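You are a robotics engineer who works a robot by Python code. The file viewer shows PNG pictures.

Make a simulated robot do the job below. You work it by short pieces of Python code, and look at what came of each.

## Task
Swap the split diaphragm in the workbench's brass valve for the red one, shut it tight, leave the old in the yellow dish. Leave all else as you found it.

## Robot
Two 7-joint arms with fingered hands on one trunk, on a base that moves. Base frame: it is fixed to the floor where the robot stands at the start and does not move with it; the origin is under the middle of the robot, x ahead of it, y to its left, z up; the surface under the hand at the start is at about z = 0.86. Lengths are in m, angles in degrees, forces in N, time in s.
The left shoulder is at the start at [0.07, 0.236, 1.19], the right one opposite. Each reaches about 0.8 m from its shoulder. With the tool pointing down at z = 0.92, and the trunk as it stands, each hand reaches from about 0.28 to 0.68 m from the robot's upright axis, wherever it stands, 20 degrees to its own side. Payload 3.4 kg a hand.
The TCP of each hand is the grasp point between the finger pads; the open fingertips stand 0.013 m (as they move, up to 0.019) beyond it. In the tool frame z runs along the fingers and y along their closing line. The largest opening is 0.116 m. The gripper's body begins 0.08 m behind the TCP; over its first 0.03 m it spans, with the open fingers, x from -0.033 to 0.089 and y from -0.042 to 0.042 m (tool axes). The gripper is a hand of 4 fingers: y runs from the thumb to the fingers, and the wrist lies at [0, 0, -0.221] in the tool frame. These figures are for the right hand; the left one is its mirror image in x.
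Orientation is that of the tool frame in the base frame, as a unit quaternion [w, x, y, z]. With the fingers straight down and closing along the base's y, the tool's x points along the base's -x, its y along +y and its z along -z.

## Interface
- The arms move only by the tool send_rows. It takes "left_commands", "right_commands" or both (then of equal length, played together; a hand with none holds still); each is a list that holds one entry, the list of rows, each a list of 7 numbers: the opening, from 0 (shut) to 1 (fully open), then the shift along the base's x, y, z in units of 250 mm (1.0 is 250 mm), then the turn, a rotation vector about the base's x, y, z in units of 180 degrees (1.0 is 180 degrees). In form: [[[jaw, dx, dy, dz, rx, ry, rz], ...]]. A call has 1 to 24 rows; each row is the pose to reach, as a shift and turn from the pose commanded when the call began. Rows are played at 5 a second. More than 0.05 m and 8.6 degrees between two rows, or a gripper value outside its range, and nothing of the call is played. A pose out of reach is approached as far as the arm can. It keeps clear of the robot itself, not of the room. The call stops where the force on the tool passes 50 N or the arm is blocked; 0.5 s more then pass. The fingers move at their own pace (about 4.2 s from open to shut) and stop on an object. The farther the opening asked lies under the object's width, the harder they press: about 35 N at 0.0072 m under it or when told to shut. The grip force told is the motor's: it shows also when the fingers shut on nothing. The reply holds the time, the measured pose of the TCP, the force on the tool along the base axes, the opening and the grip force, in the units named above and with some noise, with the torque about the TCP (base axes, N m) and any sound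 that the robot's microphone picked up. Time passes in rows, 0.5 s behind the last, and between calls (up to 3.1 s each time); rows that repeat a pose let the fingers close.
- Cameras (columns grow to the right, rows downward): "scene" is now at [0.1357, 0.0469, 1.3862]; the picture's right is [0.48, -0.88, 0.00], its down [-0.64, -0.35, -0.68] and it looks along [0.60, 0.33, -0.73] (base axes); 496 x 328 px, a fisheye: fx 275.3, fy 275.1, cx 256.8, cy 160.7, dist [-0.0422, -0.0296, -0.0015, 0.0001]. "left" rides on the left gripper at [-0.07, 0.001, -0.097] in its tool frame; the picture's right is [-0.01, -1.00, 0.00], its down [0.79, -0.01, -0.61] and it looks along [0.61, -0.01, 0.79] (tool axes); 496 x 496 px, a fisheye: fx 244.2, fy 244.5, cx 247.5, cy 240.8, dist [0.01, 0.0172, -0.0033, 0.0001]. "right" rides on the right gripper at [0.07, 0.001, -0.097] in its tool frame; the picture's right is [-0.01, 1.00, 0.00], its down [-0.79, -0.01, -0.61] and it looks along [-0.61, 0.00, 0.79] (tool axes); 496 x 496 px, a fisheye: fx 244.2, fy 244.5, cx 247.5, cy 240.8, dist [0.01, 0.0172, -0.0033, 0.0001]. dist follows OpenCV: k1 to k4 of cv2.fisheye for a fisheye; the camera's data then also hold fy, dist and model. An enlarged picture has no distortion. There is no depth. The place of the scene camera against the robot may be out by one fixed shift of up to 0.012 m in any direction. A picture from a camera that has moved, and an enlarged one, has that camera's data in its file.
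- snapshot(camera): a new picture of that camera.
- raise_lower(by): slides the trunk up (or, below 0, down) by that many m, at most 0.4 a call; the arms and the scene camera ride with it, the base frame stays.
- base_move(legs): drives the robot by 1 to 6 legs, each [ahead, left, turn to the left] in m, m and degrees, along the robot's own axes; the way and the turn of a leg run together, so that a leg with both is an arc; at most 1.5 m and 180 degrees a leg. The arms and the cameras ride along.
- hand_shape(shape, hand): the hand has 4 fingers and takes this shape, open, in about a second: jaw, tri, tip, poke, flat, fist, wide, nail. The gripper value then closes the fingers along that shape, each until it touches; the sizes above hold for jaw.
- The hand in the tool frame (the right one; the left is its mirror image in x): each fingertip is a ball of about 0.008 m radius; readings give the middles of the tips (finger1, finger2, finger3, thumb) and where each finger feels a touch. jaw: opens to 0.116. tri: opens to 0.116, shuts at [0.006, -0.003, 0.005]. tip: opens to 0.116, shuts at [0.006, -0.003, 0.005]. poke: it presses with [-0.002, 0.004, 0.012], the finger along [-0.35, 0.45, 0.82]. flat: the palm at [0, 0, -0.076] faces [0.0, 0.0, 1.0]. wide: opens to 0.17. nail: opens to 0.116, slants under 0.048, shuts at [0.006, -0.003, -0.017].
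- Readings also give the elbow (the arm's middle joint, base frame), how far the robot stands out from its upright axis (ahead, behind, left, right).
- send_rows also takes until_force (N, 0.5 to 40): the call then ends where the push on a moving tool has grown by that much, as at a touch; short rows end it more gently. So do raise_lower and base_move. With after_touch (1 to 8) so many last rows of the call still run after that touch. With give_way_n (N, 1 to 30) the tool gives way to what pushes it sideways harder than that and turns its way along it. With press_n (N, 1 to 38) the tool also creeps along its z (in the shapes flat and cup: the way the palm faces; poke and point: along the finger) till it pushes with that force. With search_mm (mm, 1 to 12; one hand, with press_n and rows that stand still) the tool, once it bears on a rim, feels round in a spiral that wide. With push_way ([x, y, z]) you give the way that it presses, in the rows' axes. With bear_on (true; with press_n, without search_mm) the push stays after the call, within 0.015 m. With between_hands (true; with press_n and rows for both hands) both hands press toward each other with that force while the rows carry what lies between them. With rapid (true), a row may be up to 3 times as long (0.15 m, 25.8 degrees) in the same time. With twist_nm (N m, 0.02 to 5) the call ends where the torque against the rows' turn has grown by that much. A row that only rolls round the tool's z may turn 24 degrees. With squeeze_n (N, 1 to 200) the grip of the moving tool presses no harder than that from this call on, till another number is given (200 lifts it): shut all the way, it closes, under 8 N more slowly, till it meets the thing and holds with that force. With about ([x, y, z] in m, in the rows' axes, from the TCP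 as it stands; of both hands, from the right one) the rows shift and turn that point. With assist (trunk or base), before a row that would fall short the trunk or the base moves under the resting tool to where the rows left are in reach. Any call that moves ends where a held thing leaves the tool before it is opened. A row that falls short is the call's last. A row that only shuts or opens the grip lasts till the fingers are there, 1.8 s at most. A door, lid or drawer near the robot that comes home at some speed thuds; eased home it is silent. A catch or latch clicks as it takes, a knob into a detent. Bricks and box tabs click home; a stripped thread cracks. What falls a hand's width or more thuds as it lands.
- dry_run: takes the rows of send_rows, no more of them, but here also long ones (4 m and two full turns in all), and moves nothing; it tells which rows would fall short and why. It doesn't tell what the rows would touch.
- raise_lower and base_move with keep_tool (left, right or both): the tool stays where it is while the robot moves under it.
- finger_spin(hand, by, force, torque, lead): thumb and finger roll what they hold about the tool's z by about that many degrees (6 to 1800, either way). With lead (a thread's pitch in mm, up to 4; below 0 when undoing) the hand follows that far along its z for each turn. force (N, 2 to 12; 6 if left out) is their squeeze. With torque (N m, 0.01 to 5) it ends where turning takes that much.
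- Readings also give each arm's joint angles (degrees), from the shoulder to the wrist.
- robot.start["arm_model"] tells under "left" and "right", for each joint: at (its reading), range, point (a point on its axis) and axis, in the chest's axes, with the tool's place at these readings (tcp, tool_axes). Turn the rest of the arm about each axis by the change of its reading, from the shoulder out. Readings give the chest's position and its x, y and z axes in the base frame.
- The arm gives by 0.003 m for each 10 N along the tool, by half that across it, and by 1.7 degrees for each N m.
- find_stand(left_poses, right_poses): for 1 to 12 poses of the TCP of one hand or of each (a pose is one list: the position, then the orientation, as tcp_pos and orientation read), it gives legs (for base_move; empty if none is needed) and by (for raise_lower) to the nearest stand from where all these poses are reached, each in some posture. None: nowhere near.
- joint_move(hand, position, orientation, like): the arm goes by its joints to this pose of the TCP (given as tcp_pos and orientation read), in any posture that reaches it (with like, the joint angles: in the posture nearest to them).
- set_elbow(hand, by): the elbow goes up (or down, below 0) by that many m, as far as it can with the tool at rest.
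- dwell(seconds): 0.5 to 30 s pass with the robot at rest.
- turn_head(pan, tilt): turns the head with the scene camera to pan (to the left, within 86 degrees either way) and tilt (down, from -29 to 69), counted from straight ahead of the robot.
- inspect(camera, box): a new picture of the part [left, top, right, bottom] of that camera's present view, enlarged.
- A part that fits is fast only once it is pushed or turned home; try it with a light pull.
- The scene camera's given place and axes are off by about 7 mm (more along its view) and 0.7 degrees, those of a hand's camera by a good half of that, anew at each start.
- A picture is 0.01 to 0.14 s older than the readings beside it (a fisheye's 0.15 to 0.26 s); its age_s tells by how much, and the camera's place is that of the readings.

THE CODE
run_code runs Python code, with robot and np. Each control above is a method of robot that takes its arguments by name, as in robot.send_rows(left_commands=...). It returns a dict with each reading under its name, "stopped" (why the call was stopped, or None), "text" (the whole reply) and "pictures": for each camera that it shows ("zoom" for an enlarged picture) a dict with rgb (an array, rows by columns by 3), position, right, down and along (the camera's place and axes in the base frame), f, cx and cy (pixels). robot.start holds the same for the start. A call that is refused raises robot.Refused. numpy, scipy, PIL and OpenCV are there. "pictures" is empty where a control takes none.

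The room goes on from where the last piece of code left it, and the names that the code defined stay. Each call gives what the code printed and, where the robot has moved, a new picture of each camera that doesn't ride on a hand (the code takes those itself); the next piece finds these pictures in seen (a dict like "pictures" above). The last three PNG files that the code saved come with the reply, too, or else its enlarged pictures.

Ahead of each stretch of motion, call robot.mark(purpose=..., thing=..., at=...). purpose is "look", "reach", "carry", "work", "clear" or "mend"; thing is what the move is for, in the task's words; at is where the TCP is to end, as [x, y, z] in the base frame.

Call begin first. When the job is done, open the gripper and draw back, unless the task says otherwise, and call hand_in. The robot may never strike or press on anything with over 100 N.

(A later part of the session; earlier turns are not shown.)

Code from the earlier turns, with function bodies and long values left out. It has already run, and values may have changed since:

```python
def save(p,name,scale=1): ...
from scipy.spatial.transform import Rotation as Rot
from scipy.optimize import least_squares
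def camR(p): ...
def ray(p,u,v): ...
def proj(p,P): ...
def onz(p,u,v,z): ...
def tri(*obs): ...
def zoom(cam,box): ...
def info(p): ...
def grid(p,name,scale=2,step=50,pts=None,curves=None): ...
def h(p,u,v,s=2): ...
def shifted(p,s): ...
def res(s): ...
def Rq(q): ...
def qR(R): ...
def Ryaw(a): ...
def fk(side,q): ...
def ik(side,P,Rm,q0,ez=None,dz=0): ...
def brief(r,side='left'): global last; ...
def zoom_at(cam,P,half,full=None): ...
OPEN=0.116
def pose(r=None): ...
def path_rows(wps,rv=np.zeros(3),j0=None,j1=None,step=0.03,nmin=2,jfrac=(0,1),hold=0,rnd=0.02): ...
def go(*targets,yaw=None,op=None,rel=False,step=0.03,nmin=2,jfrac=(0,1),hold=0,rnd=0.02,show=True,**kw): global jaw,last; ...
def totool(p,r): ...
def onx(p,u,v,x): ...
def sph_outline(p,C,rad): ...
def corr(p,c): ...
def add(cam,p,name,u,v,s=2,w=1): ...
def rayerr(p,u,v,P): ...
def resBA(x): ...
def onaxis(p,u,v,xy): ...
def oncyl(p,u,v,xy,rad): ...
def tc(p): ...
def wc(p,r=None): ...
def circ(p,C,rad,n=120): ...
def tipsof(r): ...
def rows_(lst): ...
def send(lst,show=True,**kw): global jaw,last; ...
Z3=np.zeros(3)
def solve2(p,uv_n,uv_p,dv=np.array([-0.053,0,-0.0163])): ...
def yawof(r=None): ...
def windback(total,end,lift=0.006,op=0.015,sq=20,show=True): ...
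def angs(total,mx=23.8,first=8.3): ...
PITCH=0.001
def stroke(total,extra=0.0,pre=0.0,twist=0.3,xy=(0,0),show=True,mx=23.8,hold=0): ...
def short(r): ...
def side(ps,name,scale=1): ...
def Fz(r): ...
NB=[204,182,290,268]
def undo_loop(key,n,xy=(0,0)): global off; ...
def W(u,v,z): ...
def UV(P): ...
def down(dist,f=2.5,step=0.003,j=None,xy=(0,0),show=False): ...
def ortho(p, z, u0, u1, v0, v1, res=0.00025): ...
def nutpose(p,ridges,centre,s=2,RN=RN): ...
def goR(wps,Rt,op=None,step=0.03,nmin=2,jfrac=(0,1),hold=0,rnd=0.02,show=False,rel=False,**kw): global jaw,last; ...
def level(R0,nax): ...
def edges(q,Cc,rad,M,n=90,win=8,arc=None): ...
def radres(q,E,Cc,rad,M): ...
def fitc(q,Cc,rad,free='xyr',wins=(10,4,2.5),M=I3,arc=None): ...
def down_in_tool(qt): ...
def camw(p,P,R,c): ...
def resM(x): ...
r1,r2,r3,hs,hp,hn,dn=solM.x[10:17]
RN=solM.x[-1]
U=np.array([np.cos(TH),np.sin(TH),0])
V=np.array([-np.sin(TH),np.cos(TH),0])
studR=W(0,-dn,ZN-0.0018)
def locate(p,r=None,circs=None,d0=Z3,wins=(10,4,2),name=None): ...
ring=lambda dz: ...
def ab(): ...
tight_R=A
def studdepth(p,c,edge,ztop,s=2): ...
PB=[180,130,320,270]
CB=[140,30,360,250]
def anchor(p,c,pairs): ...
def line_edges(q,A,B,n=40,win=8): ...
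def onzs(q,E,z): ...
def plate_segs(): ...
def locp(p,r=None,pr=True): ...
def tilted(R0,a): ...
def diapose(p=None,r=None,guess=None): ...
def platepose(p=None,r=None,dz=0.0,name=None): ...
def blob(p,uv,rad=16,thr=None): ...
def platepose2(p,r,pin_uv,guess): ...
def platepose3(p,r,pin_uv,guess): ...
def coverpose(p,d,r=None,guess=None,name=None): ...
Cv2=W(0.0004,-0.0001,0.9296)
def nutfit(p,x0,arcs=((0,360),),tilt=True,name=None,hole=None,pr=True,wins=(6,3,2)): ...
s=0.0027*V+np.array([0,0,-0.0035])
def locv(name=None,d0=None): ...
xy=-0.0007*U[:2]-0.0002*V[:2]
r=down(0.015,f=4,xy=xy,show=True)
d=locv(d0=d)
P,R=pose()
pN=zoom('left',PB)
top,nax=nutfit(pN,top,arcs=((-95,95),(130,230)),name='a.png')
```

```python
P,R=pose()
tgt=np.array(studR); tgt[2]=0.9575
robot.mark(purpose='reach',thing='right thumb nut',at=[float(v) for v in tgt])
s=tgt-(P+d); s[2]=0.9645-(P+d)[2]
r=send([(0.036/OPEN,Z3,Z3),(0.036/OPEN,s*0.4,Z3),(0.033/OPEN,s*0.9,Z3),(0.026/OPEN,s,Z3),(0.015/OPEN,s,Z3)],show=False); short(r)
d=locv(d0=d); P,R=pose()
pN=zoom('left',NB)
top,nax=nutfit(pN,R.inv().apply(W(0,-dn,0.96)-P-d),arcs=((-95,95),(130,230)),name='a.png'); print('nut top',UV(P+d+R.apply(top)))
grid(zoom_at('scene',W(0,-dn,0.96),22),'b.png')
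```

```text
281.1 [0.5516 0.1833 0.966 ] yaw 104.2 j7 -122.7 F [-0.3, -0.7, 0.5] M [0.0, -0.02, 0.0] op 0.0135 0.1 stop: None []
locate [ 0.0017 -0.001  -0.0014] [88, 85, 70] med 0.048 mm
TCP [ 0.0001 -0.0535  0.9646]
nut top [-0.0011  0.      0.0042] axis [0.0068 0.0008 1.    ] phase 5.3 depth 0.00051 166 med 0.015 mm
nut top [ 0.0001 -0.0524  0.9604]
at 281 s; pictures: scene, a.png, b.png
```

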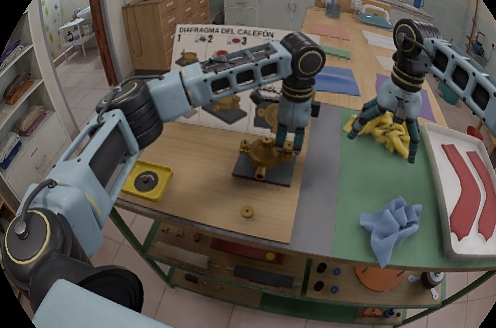

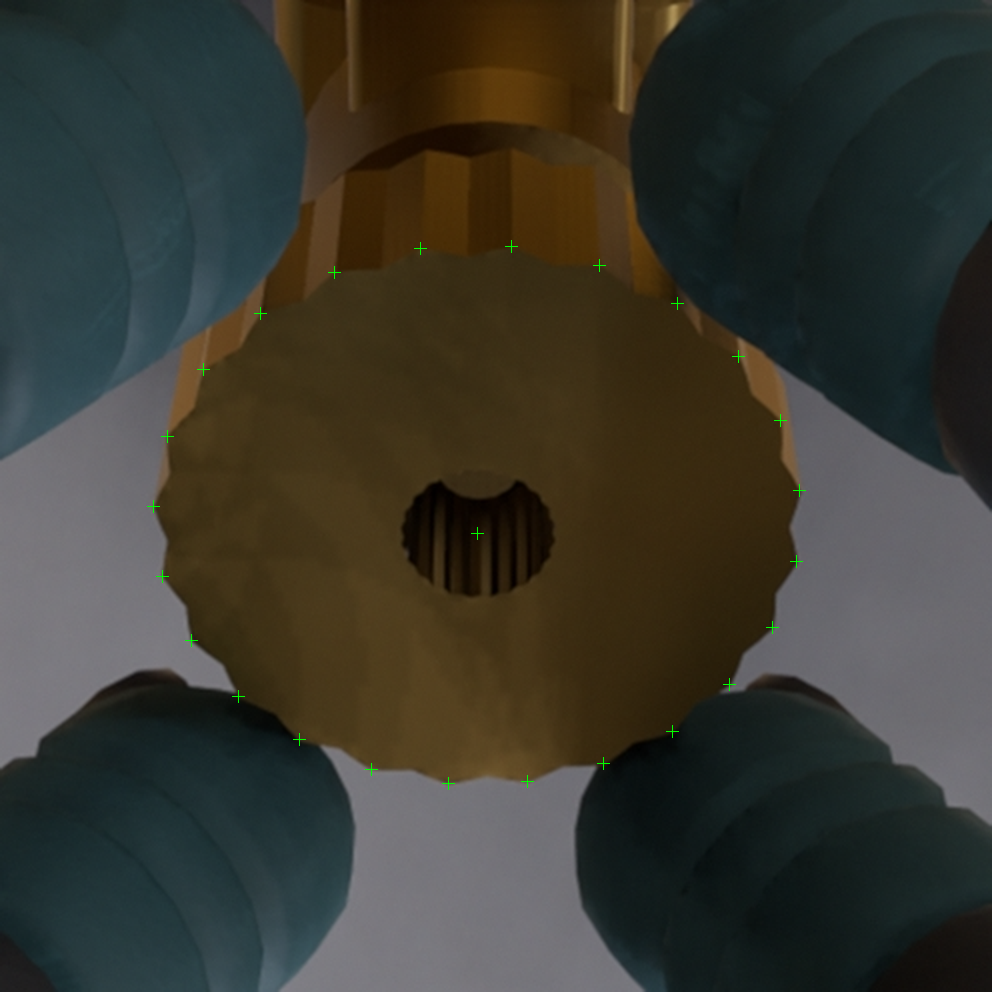

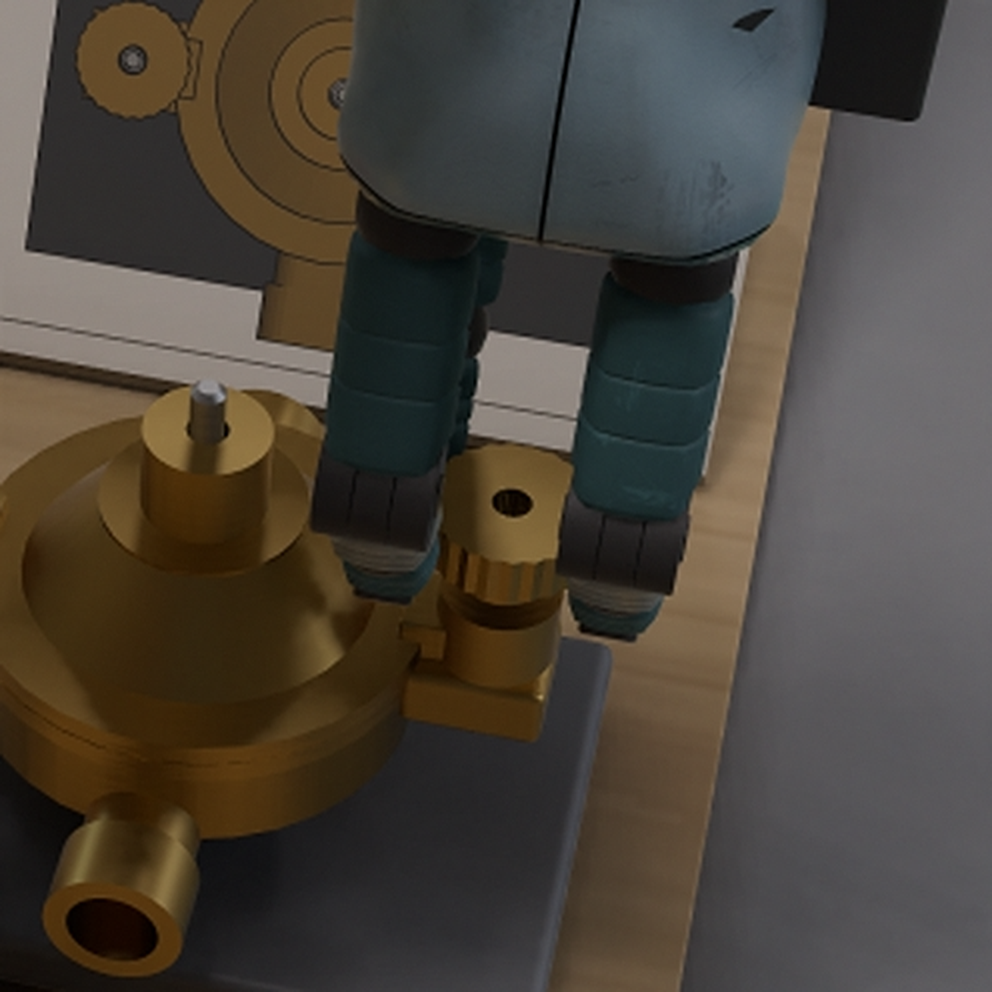

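```python
def windgrip(total,end,op=0.015,sq=20,show=True):
    end=np.array(end,float); j=op/OPEN; xy=end*[1,1,0]
    A=angs(total); L=[]
    for i,a in enumerate(A):
        L.append((j,xy if i<len(A)-1 else (xy+end)/2,[0,0,a]))
    L+=[(j*0.6,end,[0,0,total]),(0,end,[0,0,total]),(0,end,[0,0,total]),(0,end,[0,0,total])]
    return send(L,show=show,squeeze_n=sq,twist_nm=0.3)
robot.mark(purpose='work',thing='right thumb nut',at=[float(studR[0]),float(studR[1]),0.9533])
r=windgrip(290,0.0009*V+np.array([0,0,-0.0068]))
def ring(name='a.png',g=(0,0,-0.0025)):
    global pN,top,nax
    pN=zoom('left',NB); top,nax=nutfit(pN,g,arcs=((-100,100),(150,210)),name=name,wins=(12,5,2.5))
ring()
grid(zoom_at('scene',W(0,-dn,0.96),22),'b.png')
```

```text
clock: 286.7
left_tcp_pos: [0.5518, 0.1846, 0.9577]
left_orientation: [0.003, -0.291, 0.957, -0.002]
left_force: [-0.9, -0.9, -0.1]
left_mean force: [0.19, -0.38, 0.02]
left_moment: [-0.01, 0.02, -0.1]
left_opening: 0.0006
left_finger_force: 19.8
left_shape: tip
left_fingertips: [[-0.0191, 0.0058, 0.0034], [0.019, 0.0035, 0.0037], [0.0189, -0.0059, 0.0026], [-0.0192, -0.0043, 0.0028]]
left_joint angles: [64.2, 29.2, -52.4, 80.4, 62.1, -107.7, 163.1]
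left_elbow: [0.3027, 0.3512, 1.0987]
left joints allow a turn about the tool's z of: [340.0, -10.0]
robot x, y, heading: [0.0019, 0.001, -0.1]
chest position: [0.0033, 0.0009, 1.1925]
nut top [-0.0003 -0.0002 -0.0038] axis [0.0094 0.0033 1.    ] phase 8.8 depth 0.00051 167 med 0.012 mm
at 287 s; pictures: scene, a.png, b.png
```

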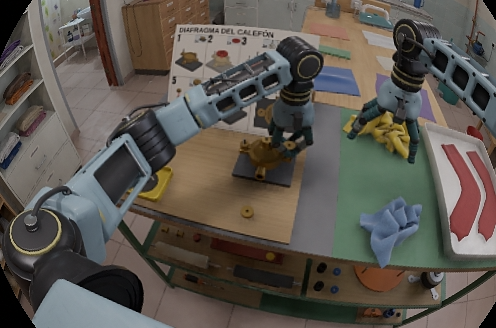

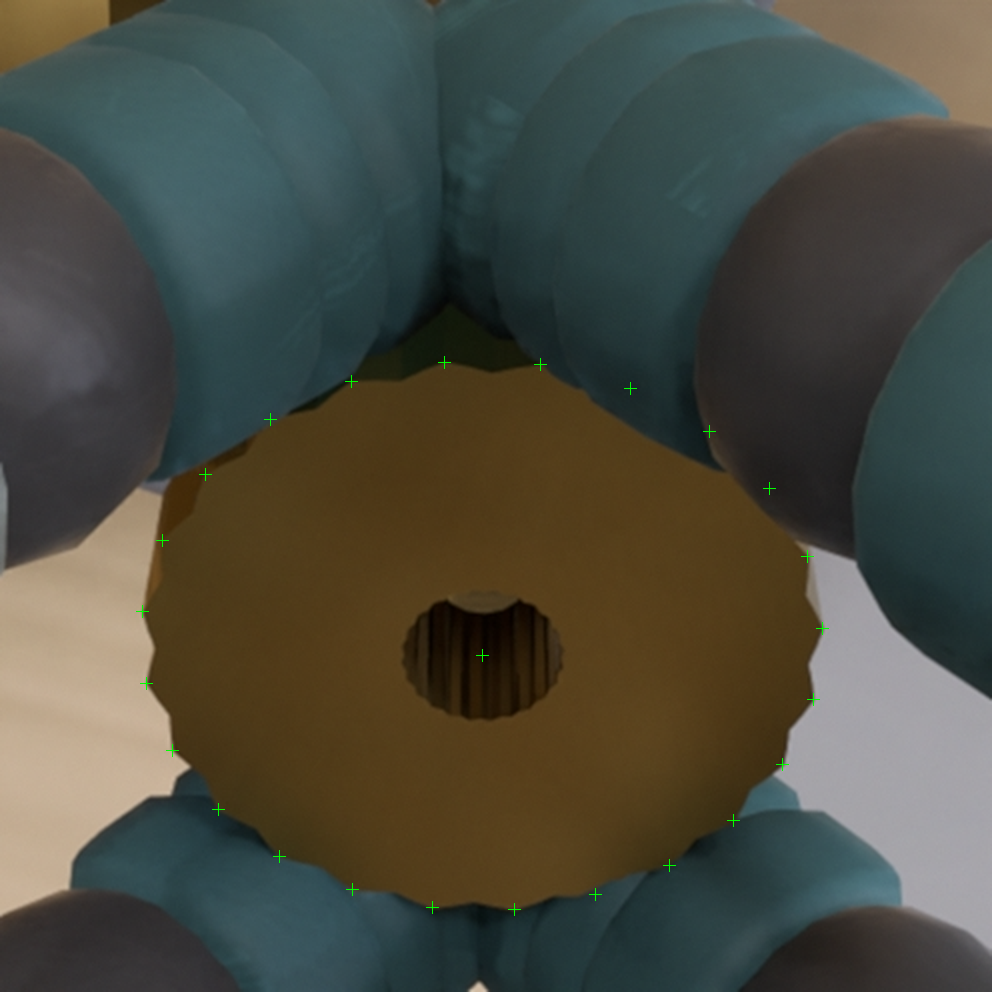

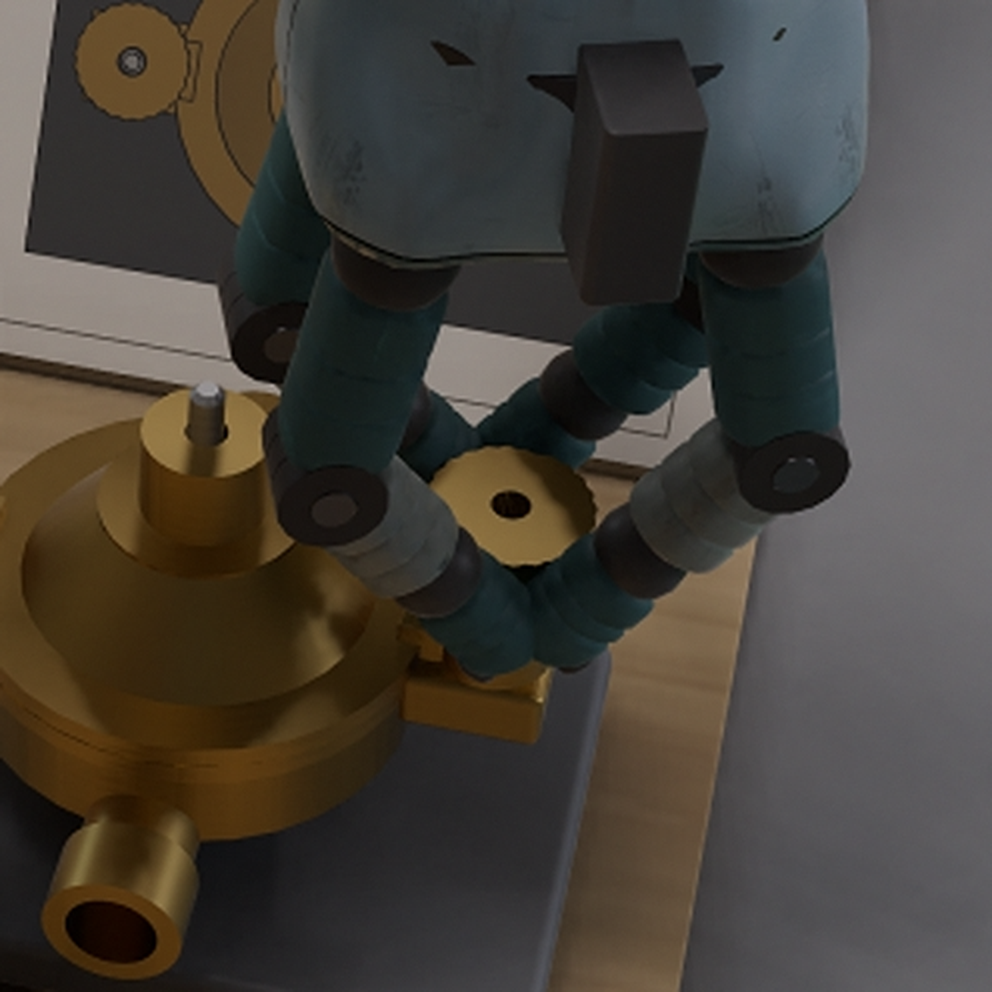

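```python
print('stud depth before',studdepth(pN,(482,655),(482,613),top[2]))
r=stroke(-325,pre=-0.0002,twist=0.3)
ring(g=top)
grid(zoom_at('scene',W(0,-dn,0.96),22),'b.png')
```

```text
stud depth before 0.005763346763854737
clock: 290.7
left_tcp_pos: [0.5518, 0.1843, 0.9581]
left_orientation: [0.002, -0.567, 0.824, 0.0]
left_force: [0.4, -1.6, -0.1]
left_moment: [0.0, -0.01, 0.0]
left_opening: 0.0
left_finger_force: 14.4
left_shape: tip
left_fingertips: [[-0.0186, 0.0089, 0.0046], [0.0191, 0.0005, 0.0021], [0.0185, -0.0084, 0.0035], [-0.0201, -0.0009, 0.0008]]
left_joint angles: [79.3, 35.1, -76.0, 80.1, 79.6, -95.8, -157.6]
left_elbow: [0.3081, 0.3716, 1.1577]
left joints allow a turn about the tool's z of: [10.0, -340.0]
robot x, y, heading: [0.0019, 0.001, -0.1]
chest position: [0.0033, 0.0007, 1.1925]
nut top [-0.0007  0.0006 -0.0053] axis [-0.0019 -0.0279  0.9996] phase 6.7 depth 0.00054 146 med 0.010 mm
at 291 s; pictures: scene, a.png, b.png
```

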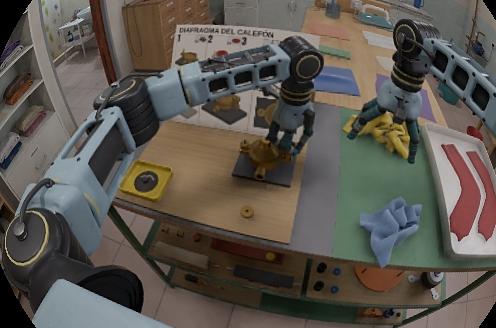

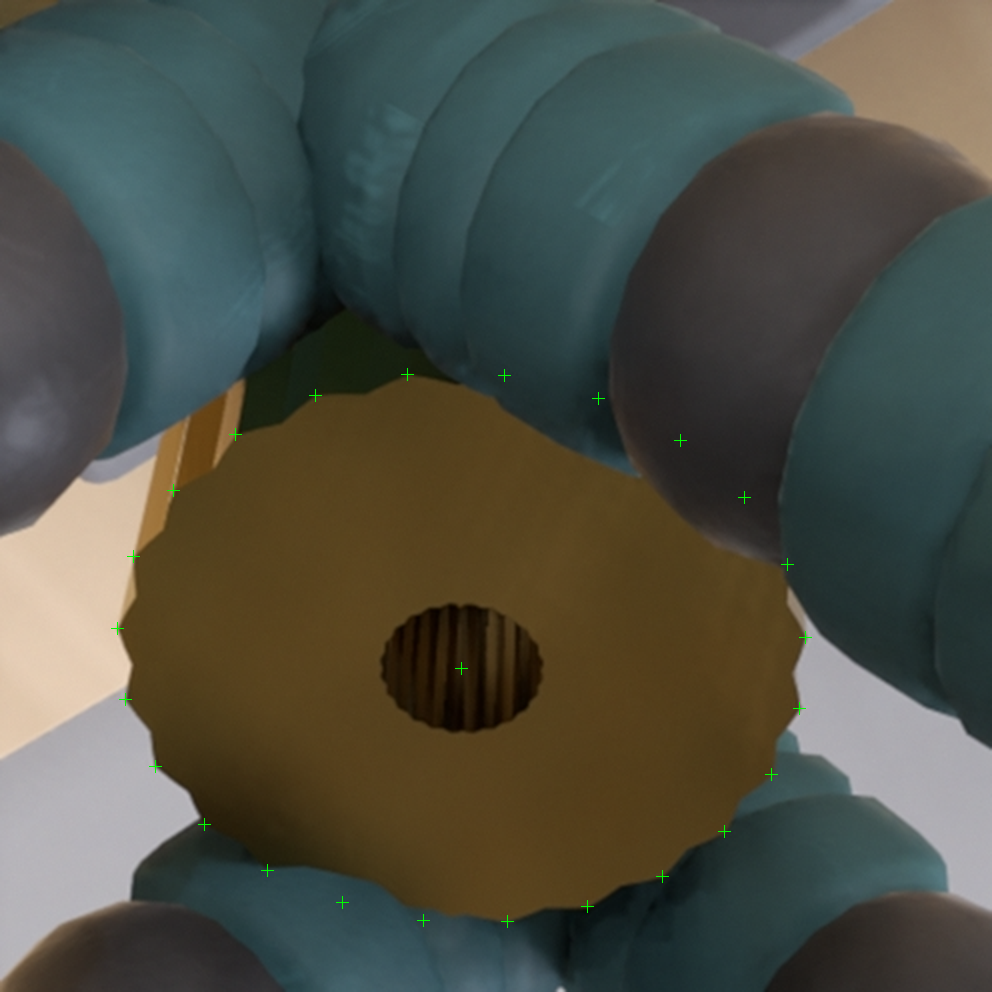

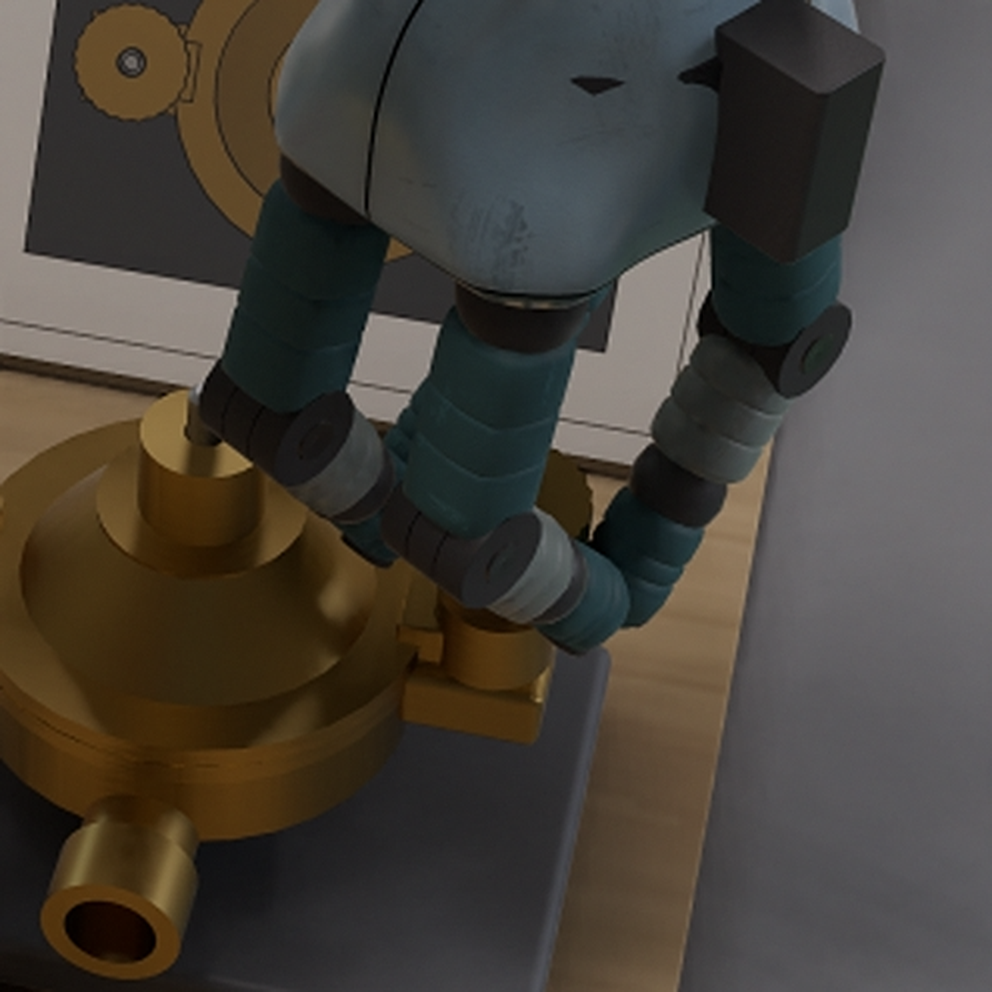

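```python
def locw(name=None,d0=None,half=110):
    P,R=pose(); full=robot.snapshot(camera='left')['pictures']['left']
    p=zoom_at('left',(Cv2*2+P)/3,half,full)
    d=locate(p,circs=[(Cv2+[0,0,hs],r1),(Cv2,r2),(Cv2,r3)],name=name,d0=Z3 if d0 is None else d0); print('TCP',UV(P+d)); return d
d=locw('a.png',d0=d); P,R=pose(); print('nut top',UV(P+d+R.apply(top)))
grid(zoom('right',[426,125,496,195]),'b.png')
grid(tight_R,'c.png')
```

```text
locate [ 0.0014 -0.0011 -0.0007] [75, 78, 67] med 0.064 mm
TCP [ 0.0003 -0.0526  0.9574]
nut top [ 0.0002 -0.0516  0.9627]
at 291 s; pictures: a.png, b.png, c.png
```

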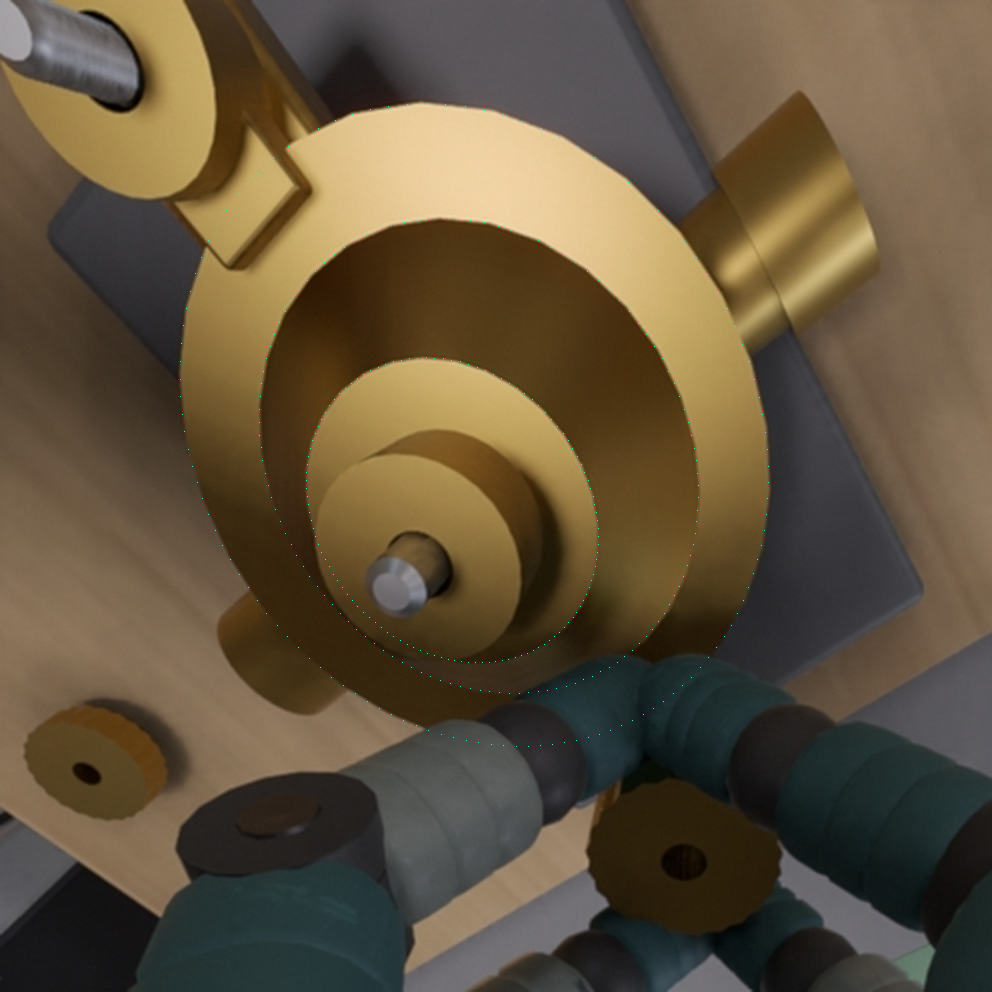

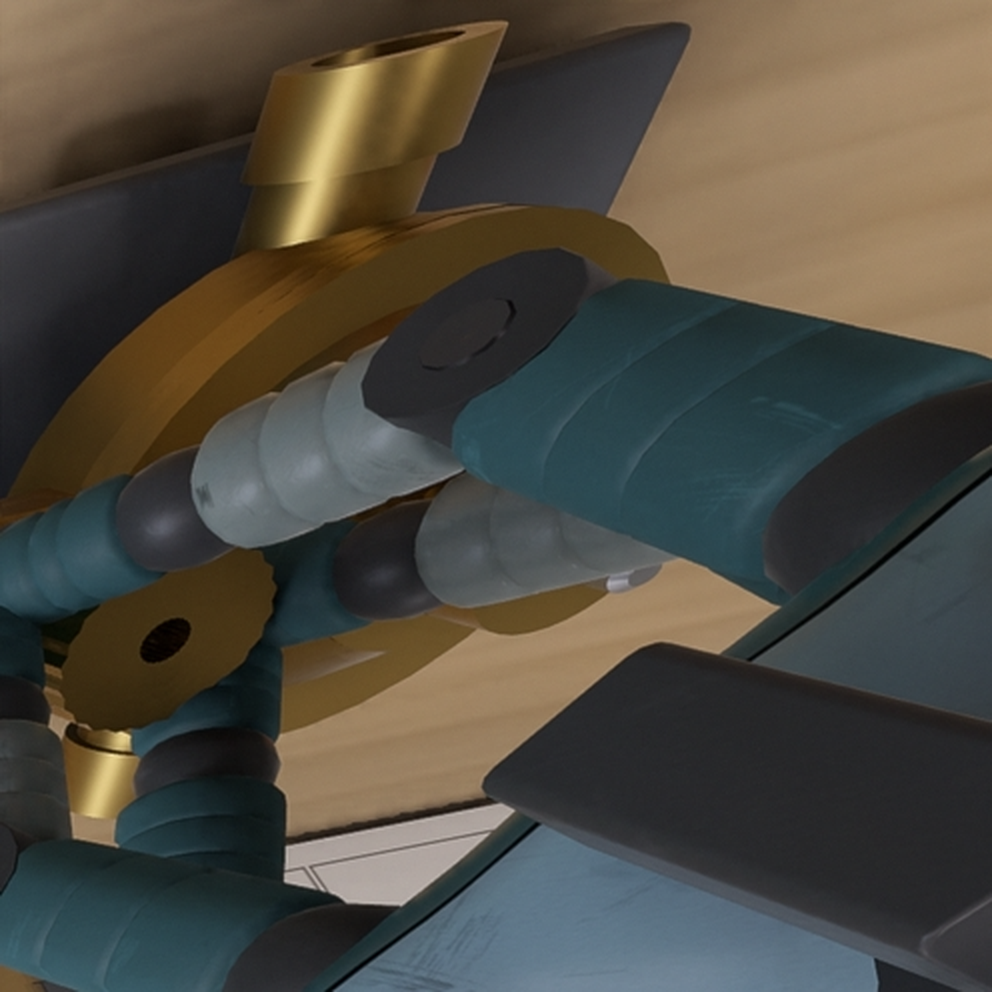

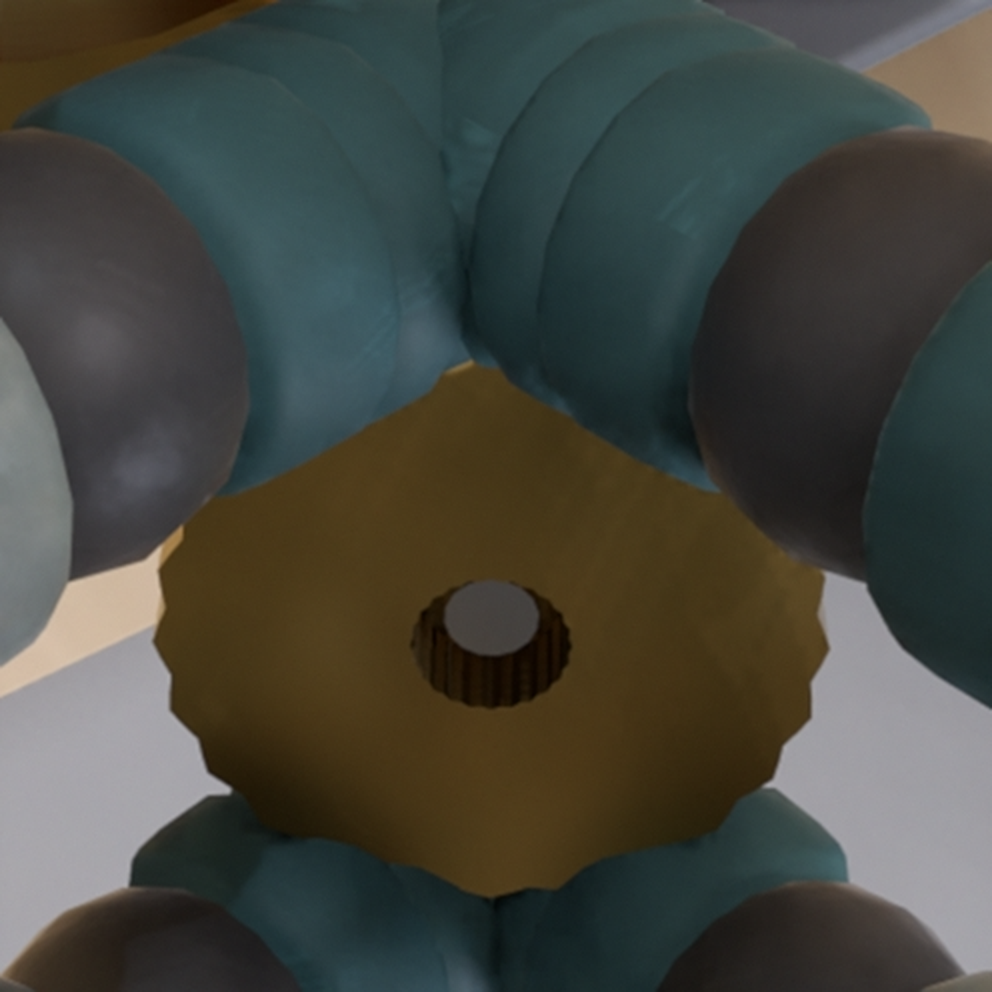

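```python
robot.mark(purpose='mend',thing='right thumb nut',at=[float(studR[0]),float(studR[1]),0.9547])
A=angs(325)
L=[(0,[0,0,-0.0015*(i+1)/len(A)],[0,0,a]) for i,a in enumerate(A)]
r=send(L,twist_nm=0.3)
ring(g=top)
grid(zoom_at('scene',W(0,-dn,0.96),22),'b.png')
```

```text
clock: 294.3
left_tcp_pos: [0.551, 0.1841, 0.9566]
left_orientation: [0.002, -0.293, 0.956, -0.003]
left_force: [-0.3, -1.8, 0.3]
left_moment: [-0.01, 0.01, -0.04]
left_opening: 0.0
left_finger_force: 20.3
left_shape: tip
left_fingertips: [[-0.0186, 0.0089, 0.0046], [0.0191, 0.0005, 0.0021], [0.0185, -0.0084, 0.0035], [-0.0199, 0.0009, 0.0024]]
left_joint angles: [64.1, 29.2, -52.4, 80.2, 62.4, -107.5, 163.1]
left_elbow: [0.3012, 0.3493, 1.0995]
left joints allow a turn about the tool's z of: [340.0, -10.0]
robot x, y, heading: [0.0019, 0.001, -0.1]
chest position: [0.0047, 0.0001, 1.1922]
nut top [-0.0005  0.0003 -0.0049] axis [ 0.0034 -0.004   1.    ] phase 7.3 depth 0.00052 133 med 0.015 mm
at 294 s; pictures: scene, a.png, b.png
```

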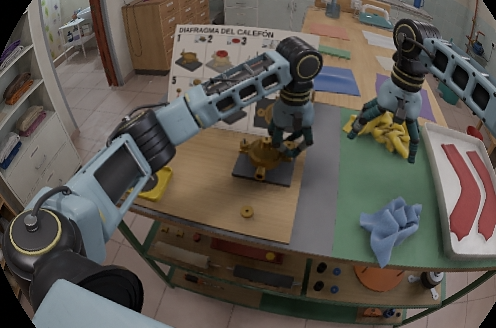

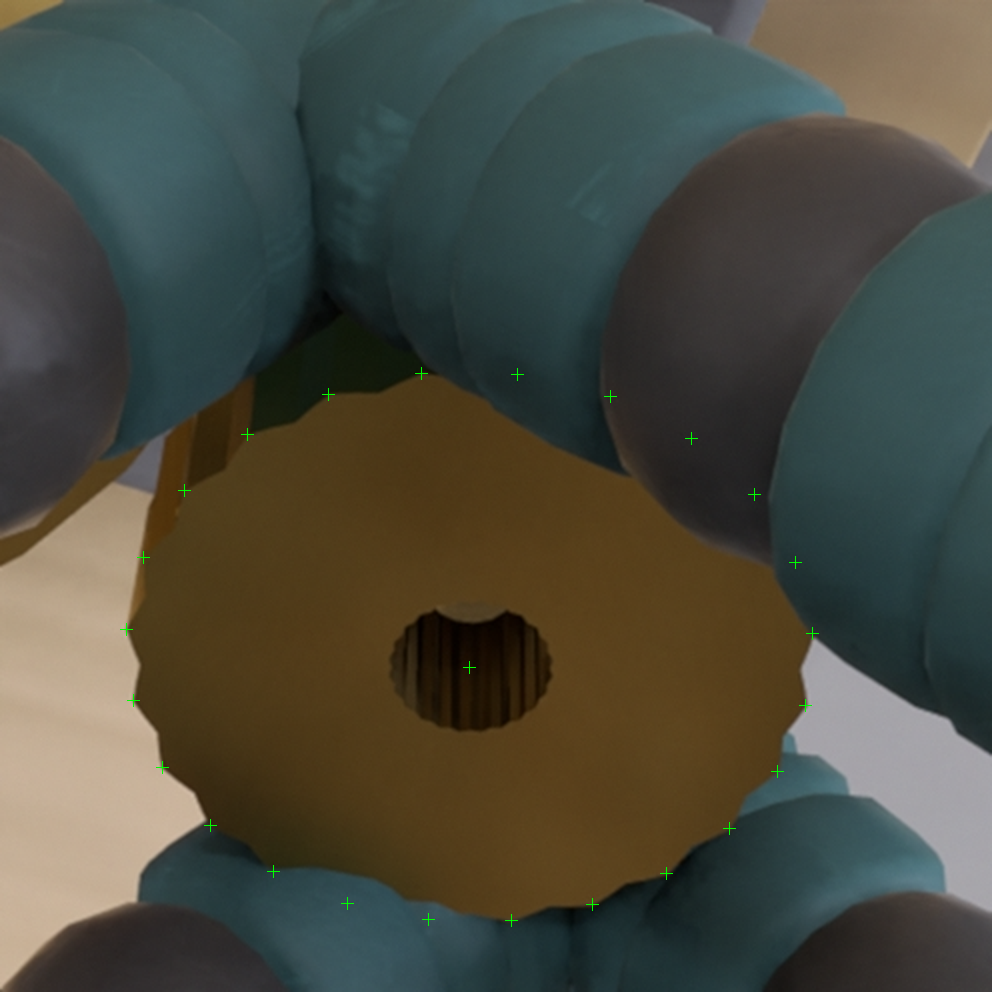

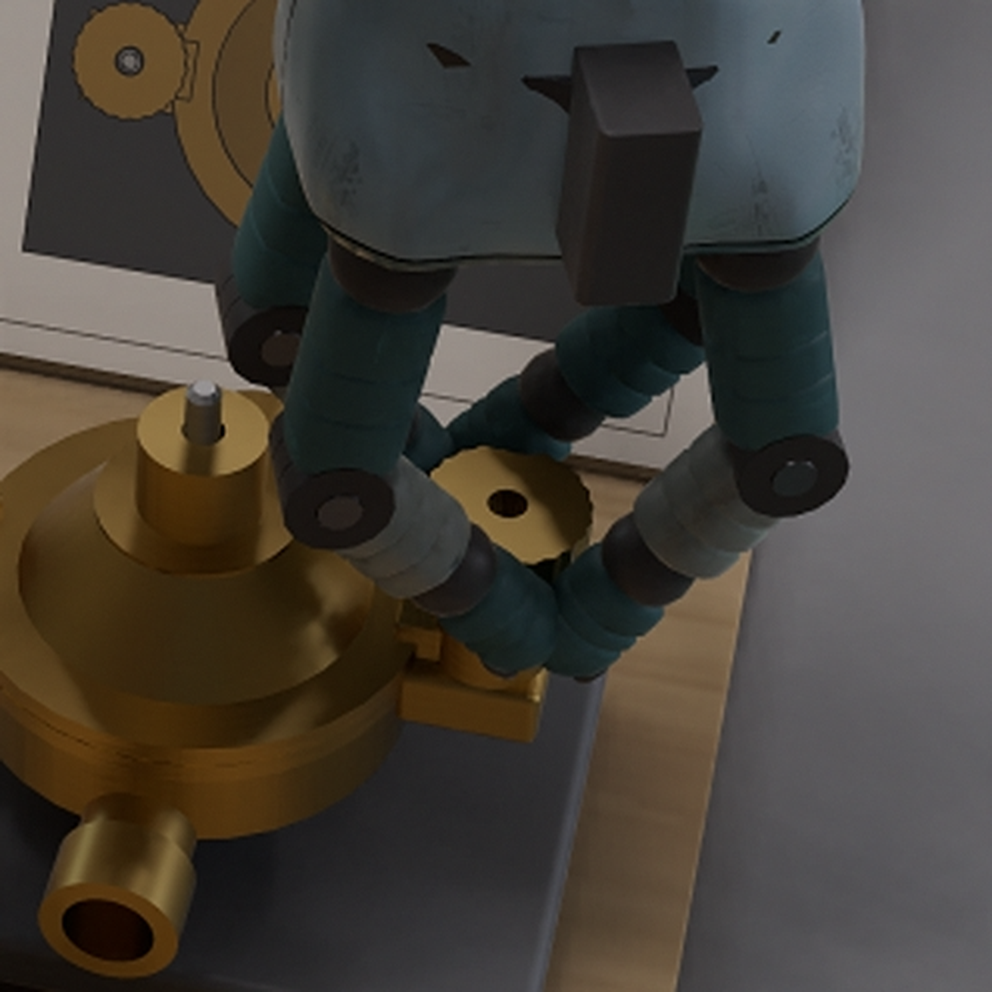

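```python
print('stud depth before',studdepth(pN,(470,667),(470,623),top[2]))
robot.mark(purpose='work',thing='right thumb nut',at=[float(studR[0]),float(studR[1]),0.9533])
def pstroke(total,press=3.5,twist=0.3,still=2):
    A=angs(total)
    L=[(0,Z3,Z3)]*still+[(0,[0,0,PITCH*a/360],[0,0,a]) for a in A]
    return send(L,twist_nm=twist,press_n=press)
try:
    r=pstroke(-325)
except robot.Refused as ex: print('refused',ex)
ring(g=top)
grid(zoom_at('scene',W(0,-dn,0.96),22),'b.png')
```

```text
stud depth before 0.005843745888959467
clock: 298.3
left_tcp_pos: [0.5513, 0.1838, 0.9543]
left_orientation: [0.0, -0.564, 0.826, 0.001]
left_force: [0.0, -2.4, 2.9]
left_moment: [-0.01, -0.01, 0.04]
left_opening: 0.0
left_finger_force: 19.6
left_shape: tip
left_fingertips: [[-0.0186, 0.0089, 0.0046], [0.0189, -0.0011, 0.0009], [0.0197, -0.0104, 0.0045], [-0.0194, 0.0009, 0.0016]]
left_joint angles: [75.6, 34.1, -71.2, 79.7, 76.1, -98.1, -158.6]
left_elbow: [0.3054, 0.3654, 1.1411]
left joints allow a turn about the tool's z of: [10.0, -340.0]
robot x, y, heading: [0.0019, 0.001, -0.1]
chest position: [0.0052, 0.0008, 1.1917]
nut top [-0.0003 -0.0002 -0.006 ] axis [0.0715 0.0117 0.9974] phase 0.4 depth 0.00037 72 med 0.049 mm
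at 298 s; pictures: scene, a.png, b.png
```

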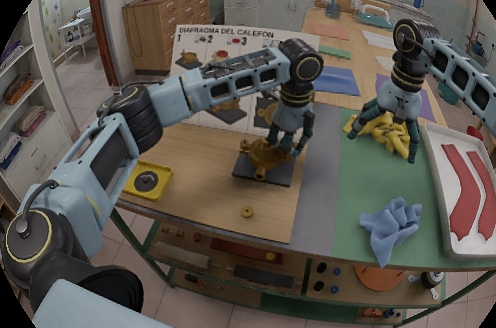

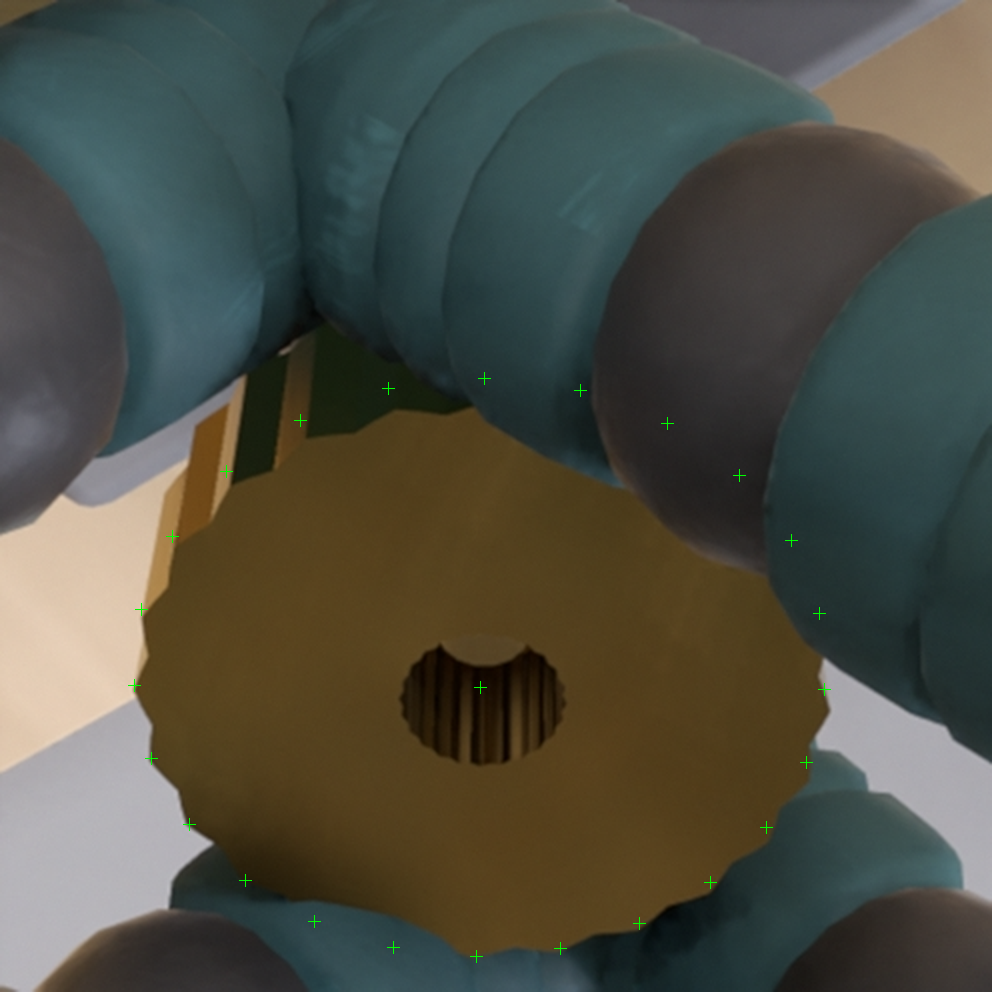

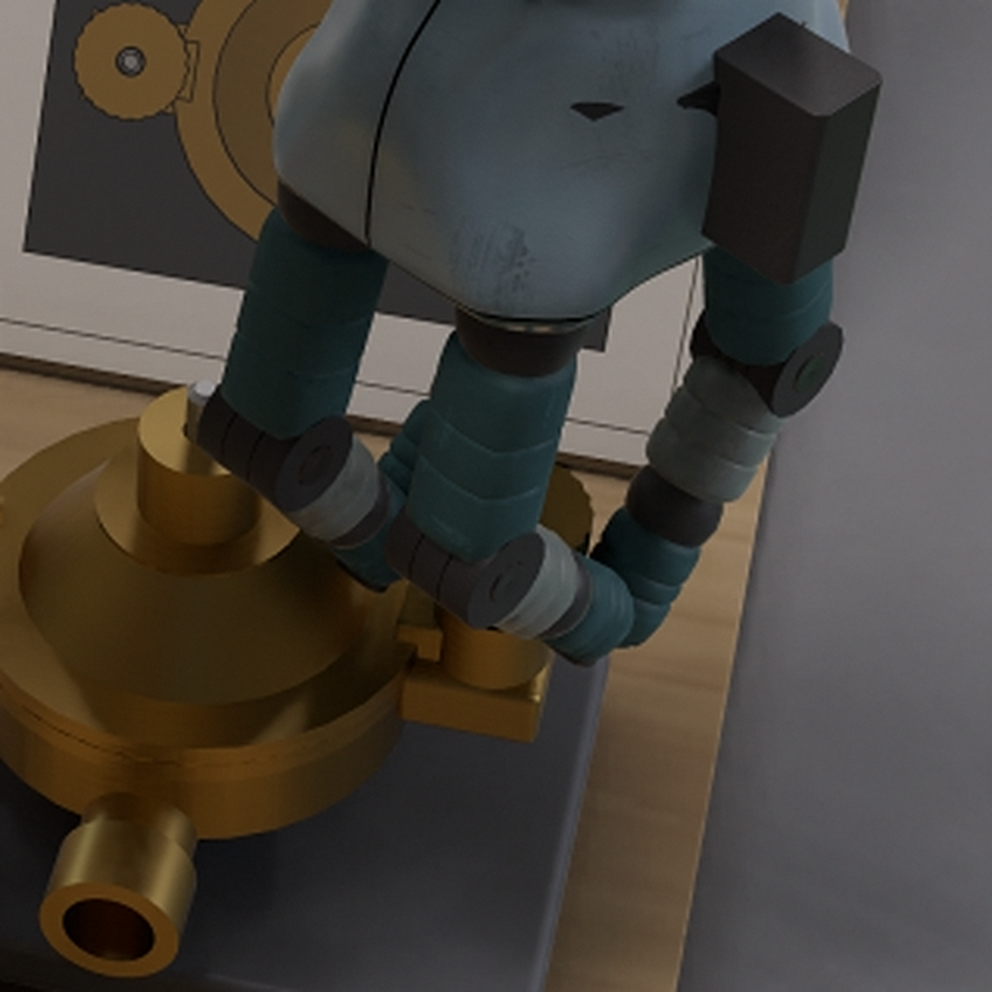

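```python
def ring(name='a.png',g=(0,0,-0.0025),c=None):
    global pN,top,nax
    pN=zoom('left',NB); q=tc(pN)
    if c is not None:
        o,dr=ray(q,*h(pN,*c)[1:]); g=o+dr*(-0.0002-o[0])/dr[0]
    top,nax=nutfit(pN,g,arcs=((-100,100),(150,210)),name=name,wins=(12,5,2.5))
ring(c=(483,702))
print('stud depth',studdepth(pN,(483,702),(484,667),top[2]))
d=locw(None,d0=d); P,R=pose(); print('nut top',UV(P+d+R.apply(top)))
```

```text
nut top [-0.0006 -0.0002 -0.0073] axis [ 0.0045 -0.0091  0.9999] phase 1.3 depth 0.00054 147 med 0.010 mm
stud depth 0.005022063668267888
locate [ 0.0002 -0.0011 -0.0019] [72, 75, 66] med 0.074 mm
TCP [-0.0015 -0.0526  0.9524]
nut top [-0.001  -0.0523  0.9597]
at 298 s; pictures: a.png
```

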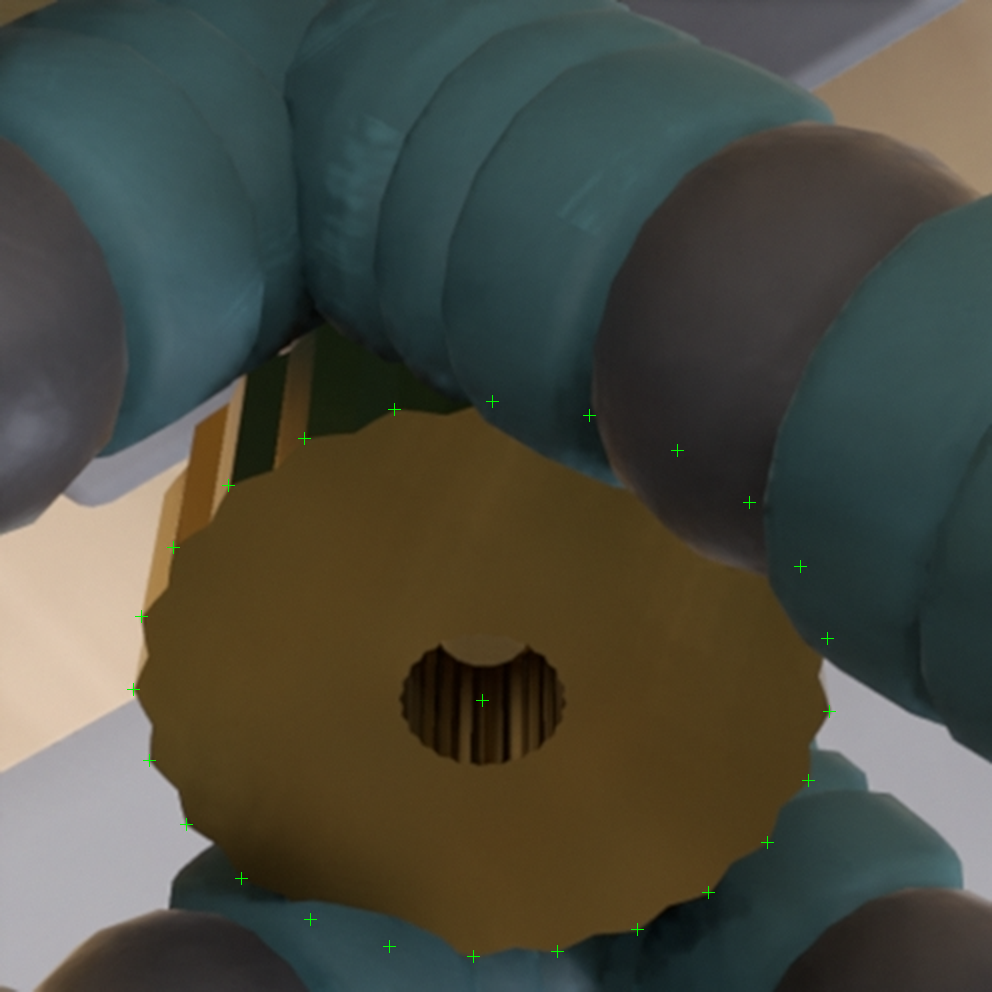

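```python
r=windback(325,[0.0003,-0.0003,0.006],lift=0.012)
ring()
```

```text
clock: 304.3
left_tcp_pos: [0.5515, 0.185, 0.9594]
left_orientation: [0.003, -0.292, 0.956, -0.001]
left_force: [-0.7, 0.1, 2.9]
left_mean force: [-2.32, 0.26, 0.46]
left_moment: [0.01, 0.04, -0.05]
left_opening: 0.0
left_finger_force: 1.0
left_shape: tip
left_fingertips: [[-0.0188, 0.0032, 0.0033], [0.0191, 0.0048, 0.0046], [0.0192, -0.0028, 0.004], [-0.0191, -0.0063, 0.0033]]
left_touch: [[-0.0133, 0.003, 0.0045], [0.013, 0.0027, 0.0037], [0.0129, -0.0019, 0.0032], [-0.013, -0.0038, 0.0027]]
left_joint angles: [66.1, 30.0, -55.2, 79.9, 64.5, -106.3, 163.7]
left_elbow: [0.3058, 0.3525, 1.1078]
left joints allow a turn about the tool's z of: [340.0, -10.0]
robot x, y, heading: [0.0019, 0.001, -0.1]
chest position: [0.0039, 0.0012, 1.1917]
nut top [-0.0003  0.0004 -0.0023] axis [ 0.0116 -0.0039  0.9999] phase 4.1 depth 0.00052 97 med 0.016 mm
at 304 s; pictures: scene, a.png
```

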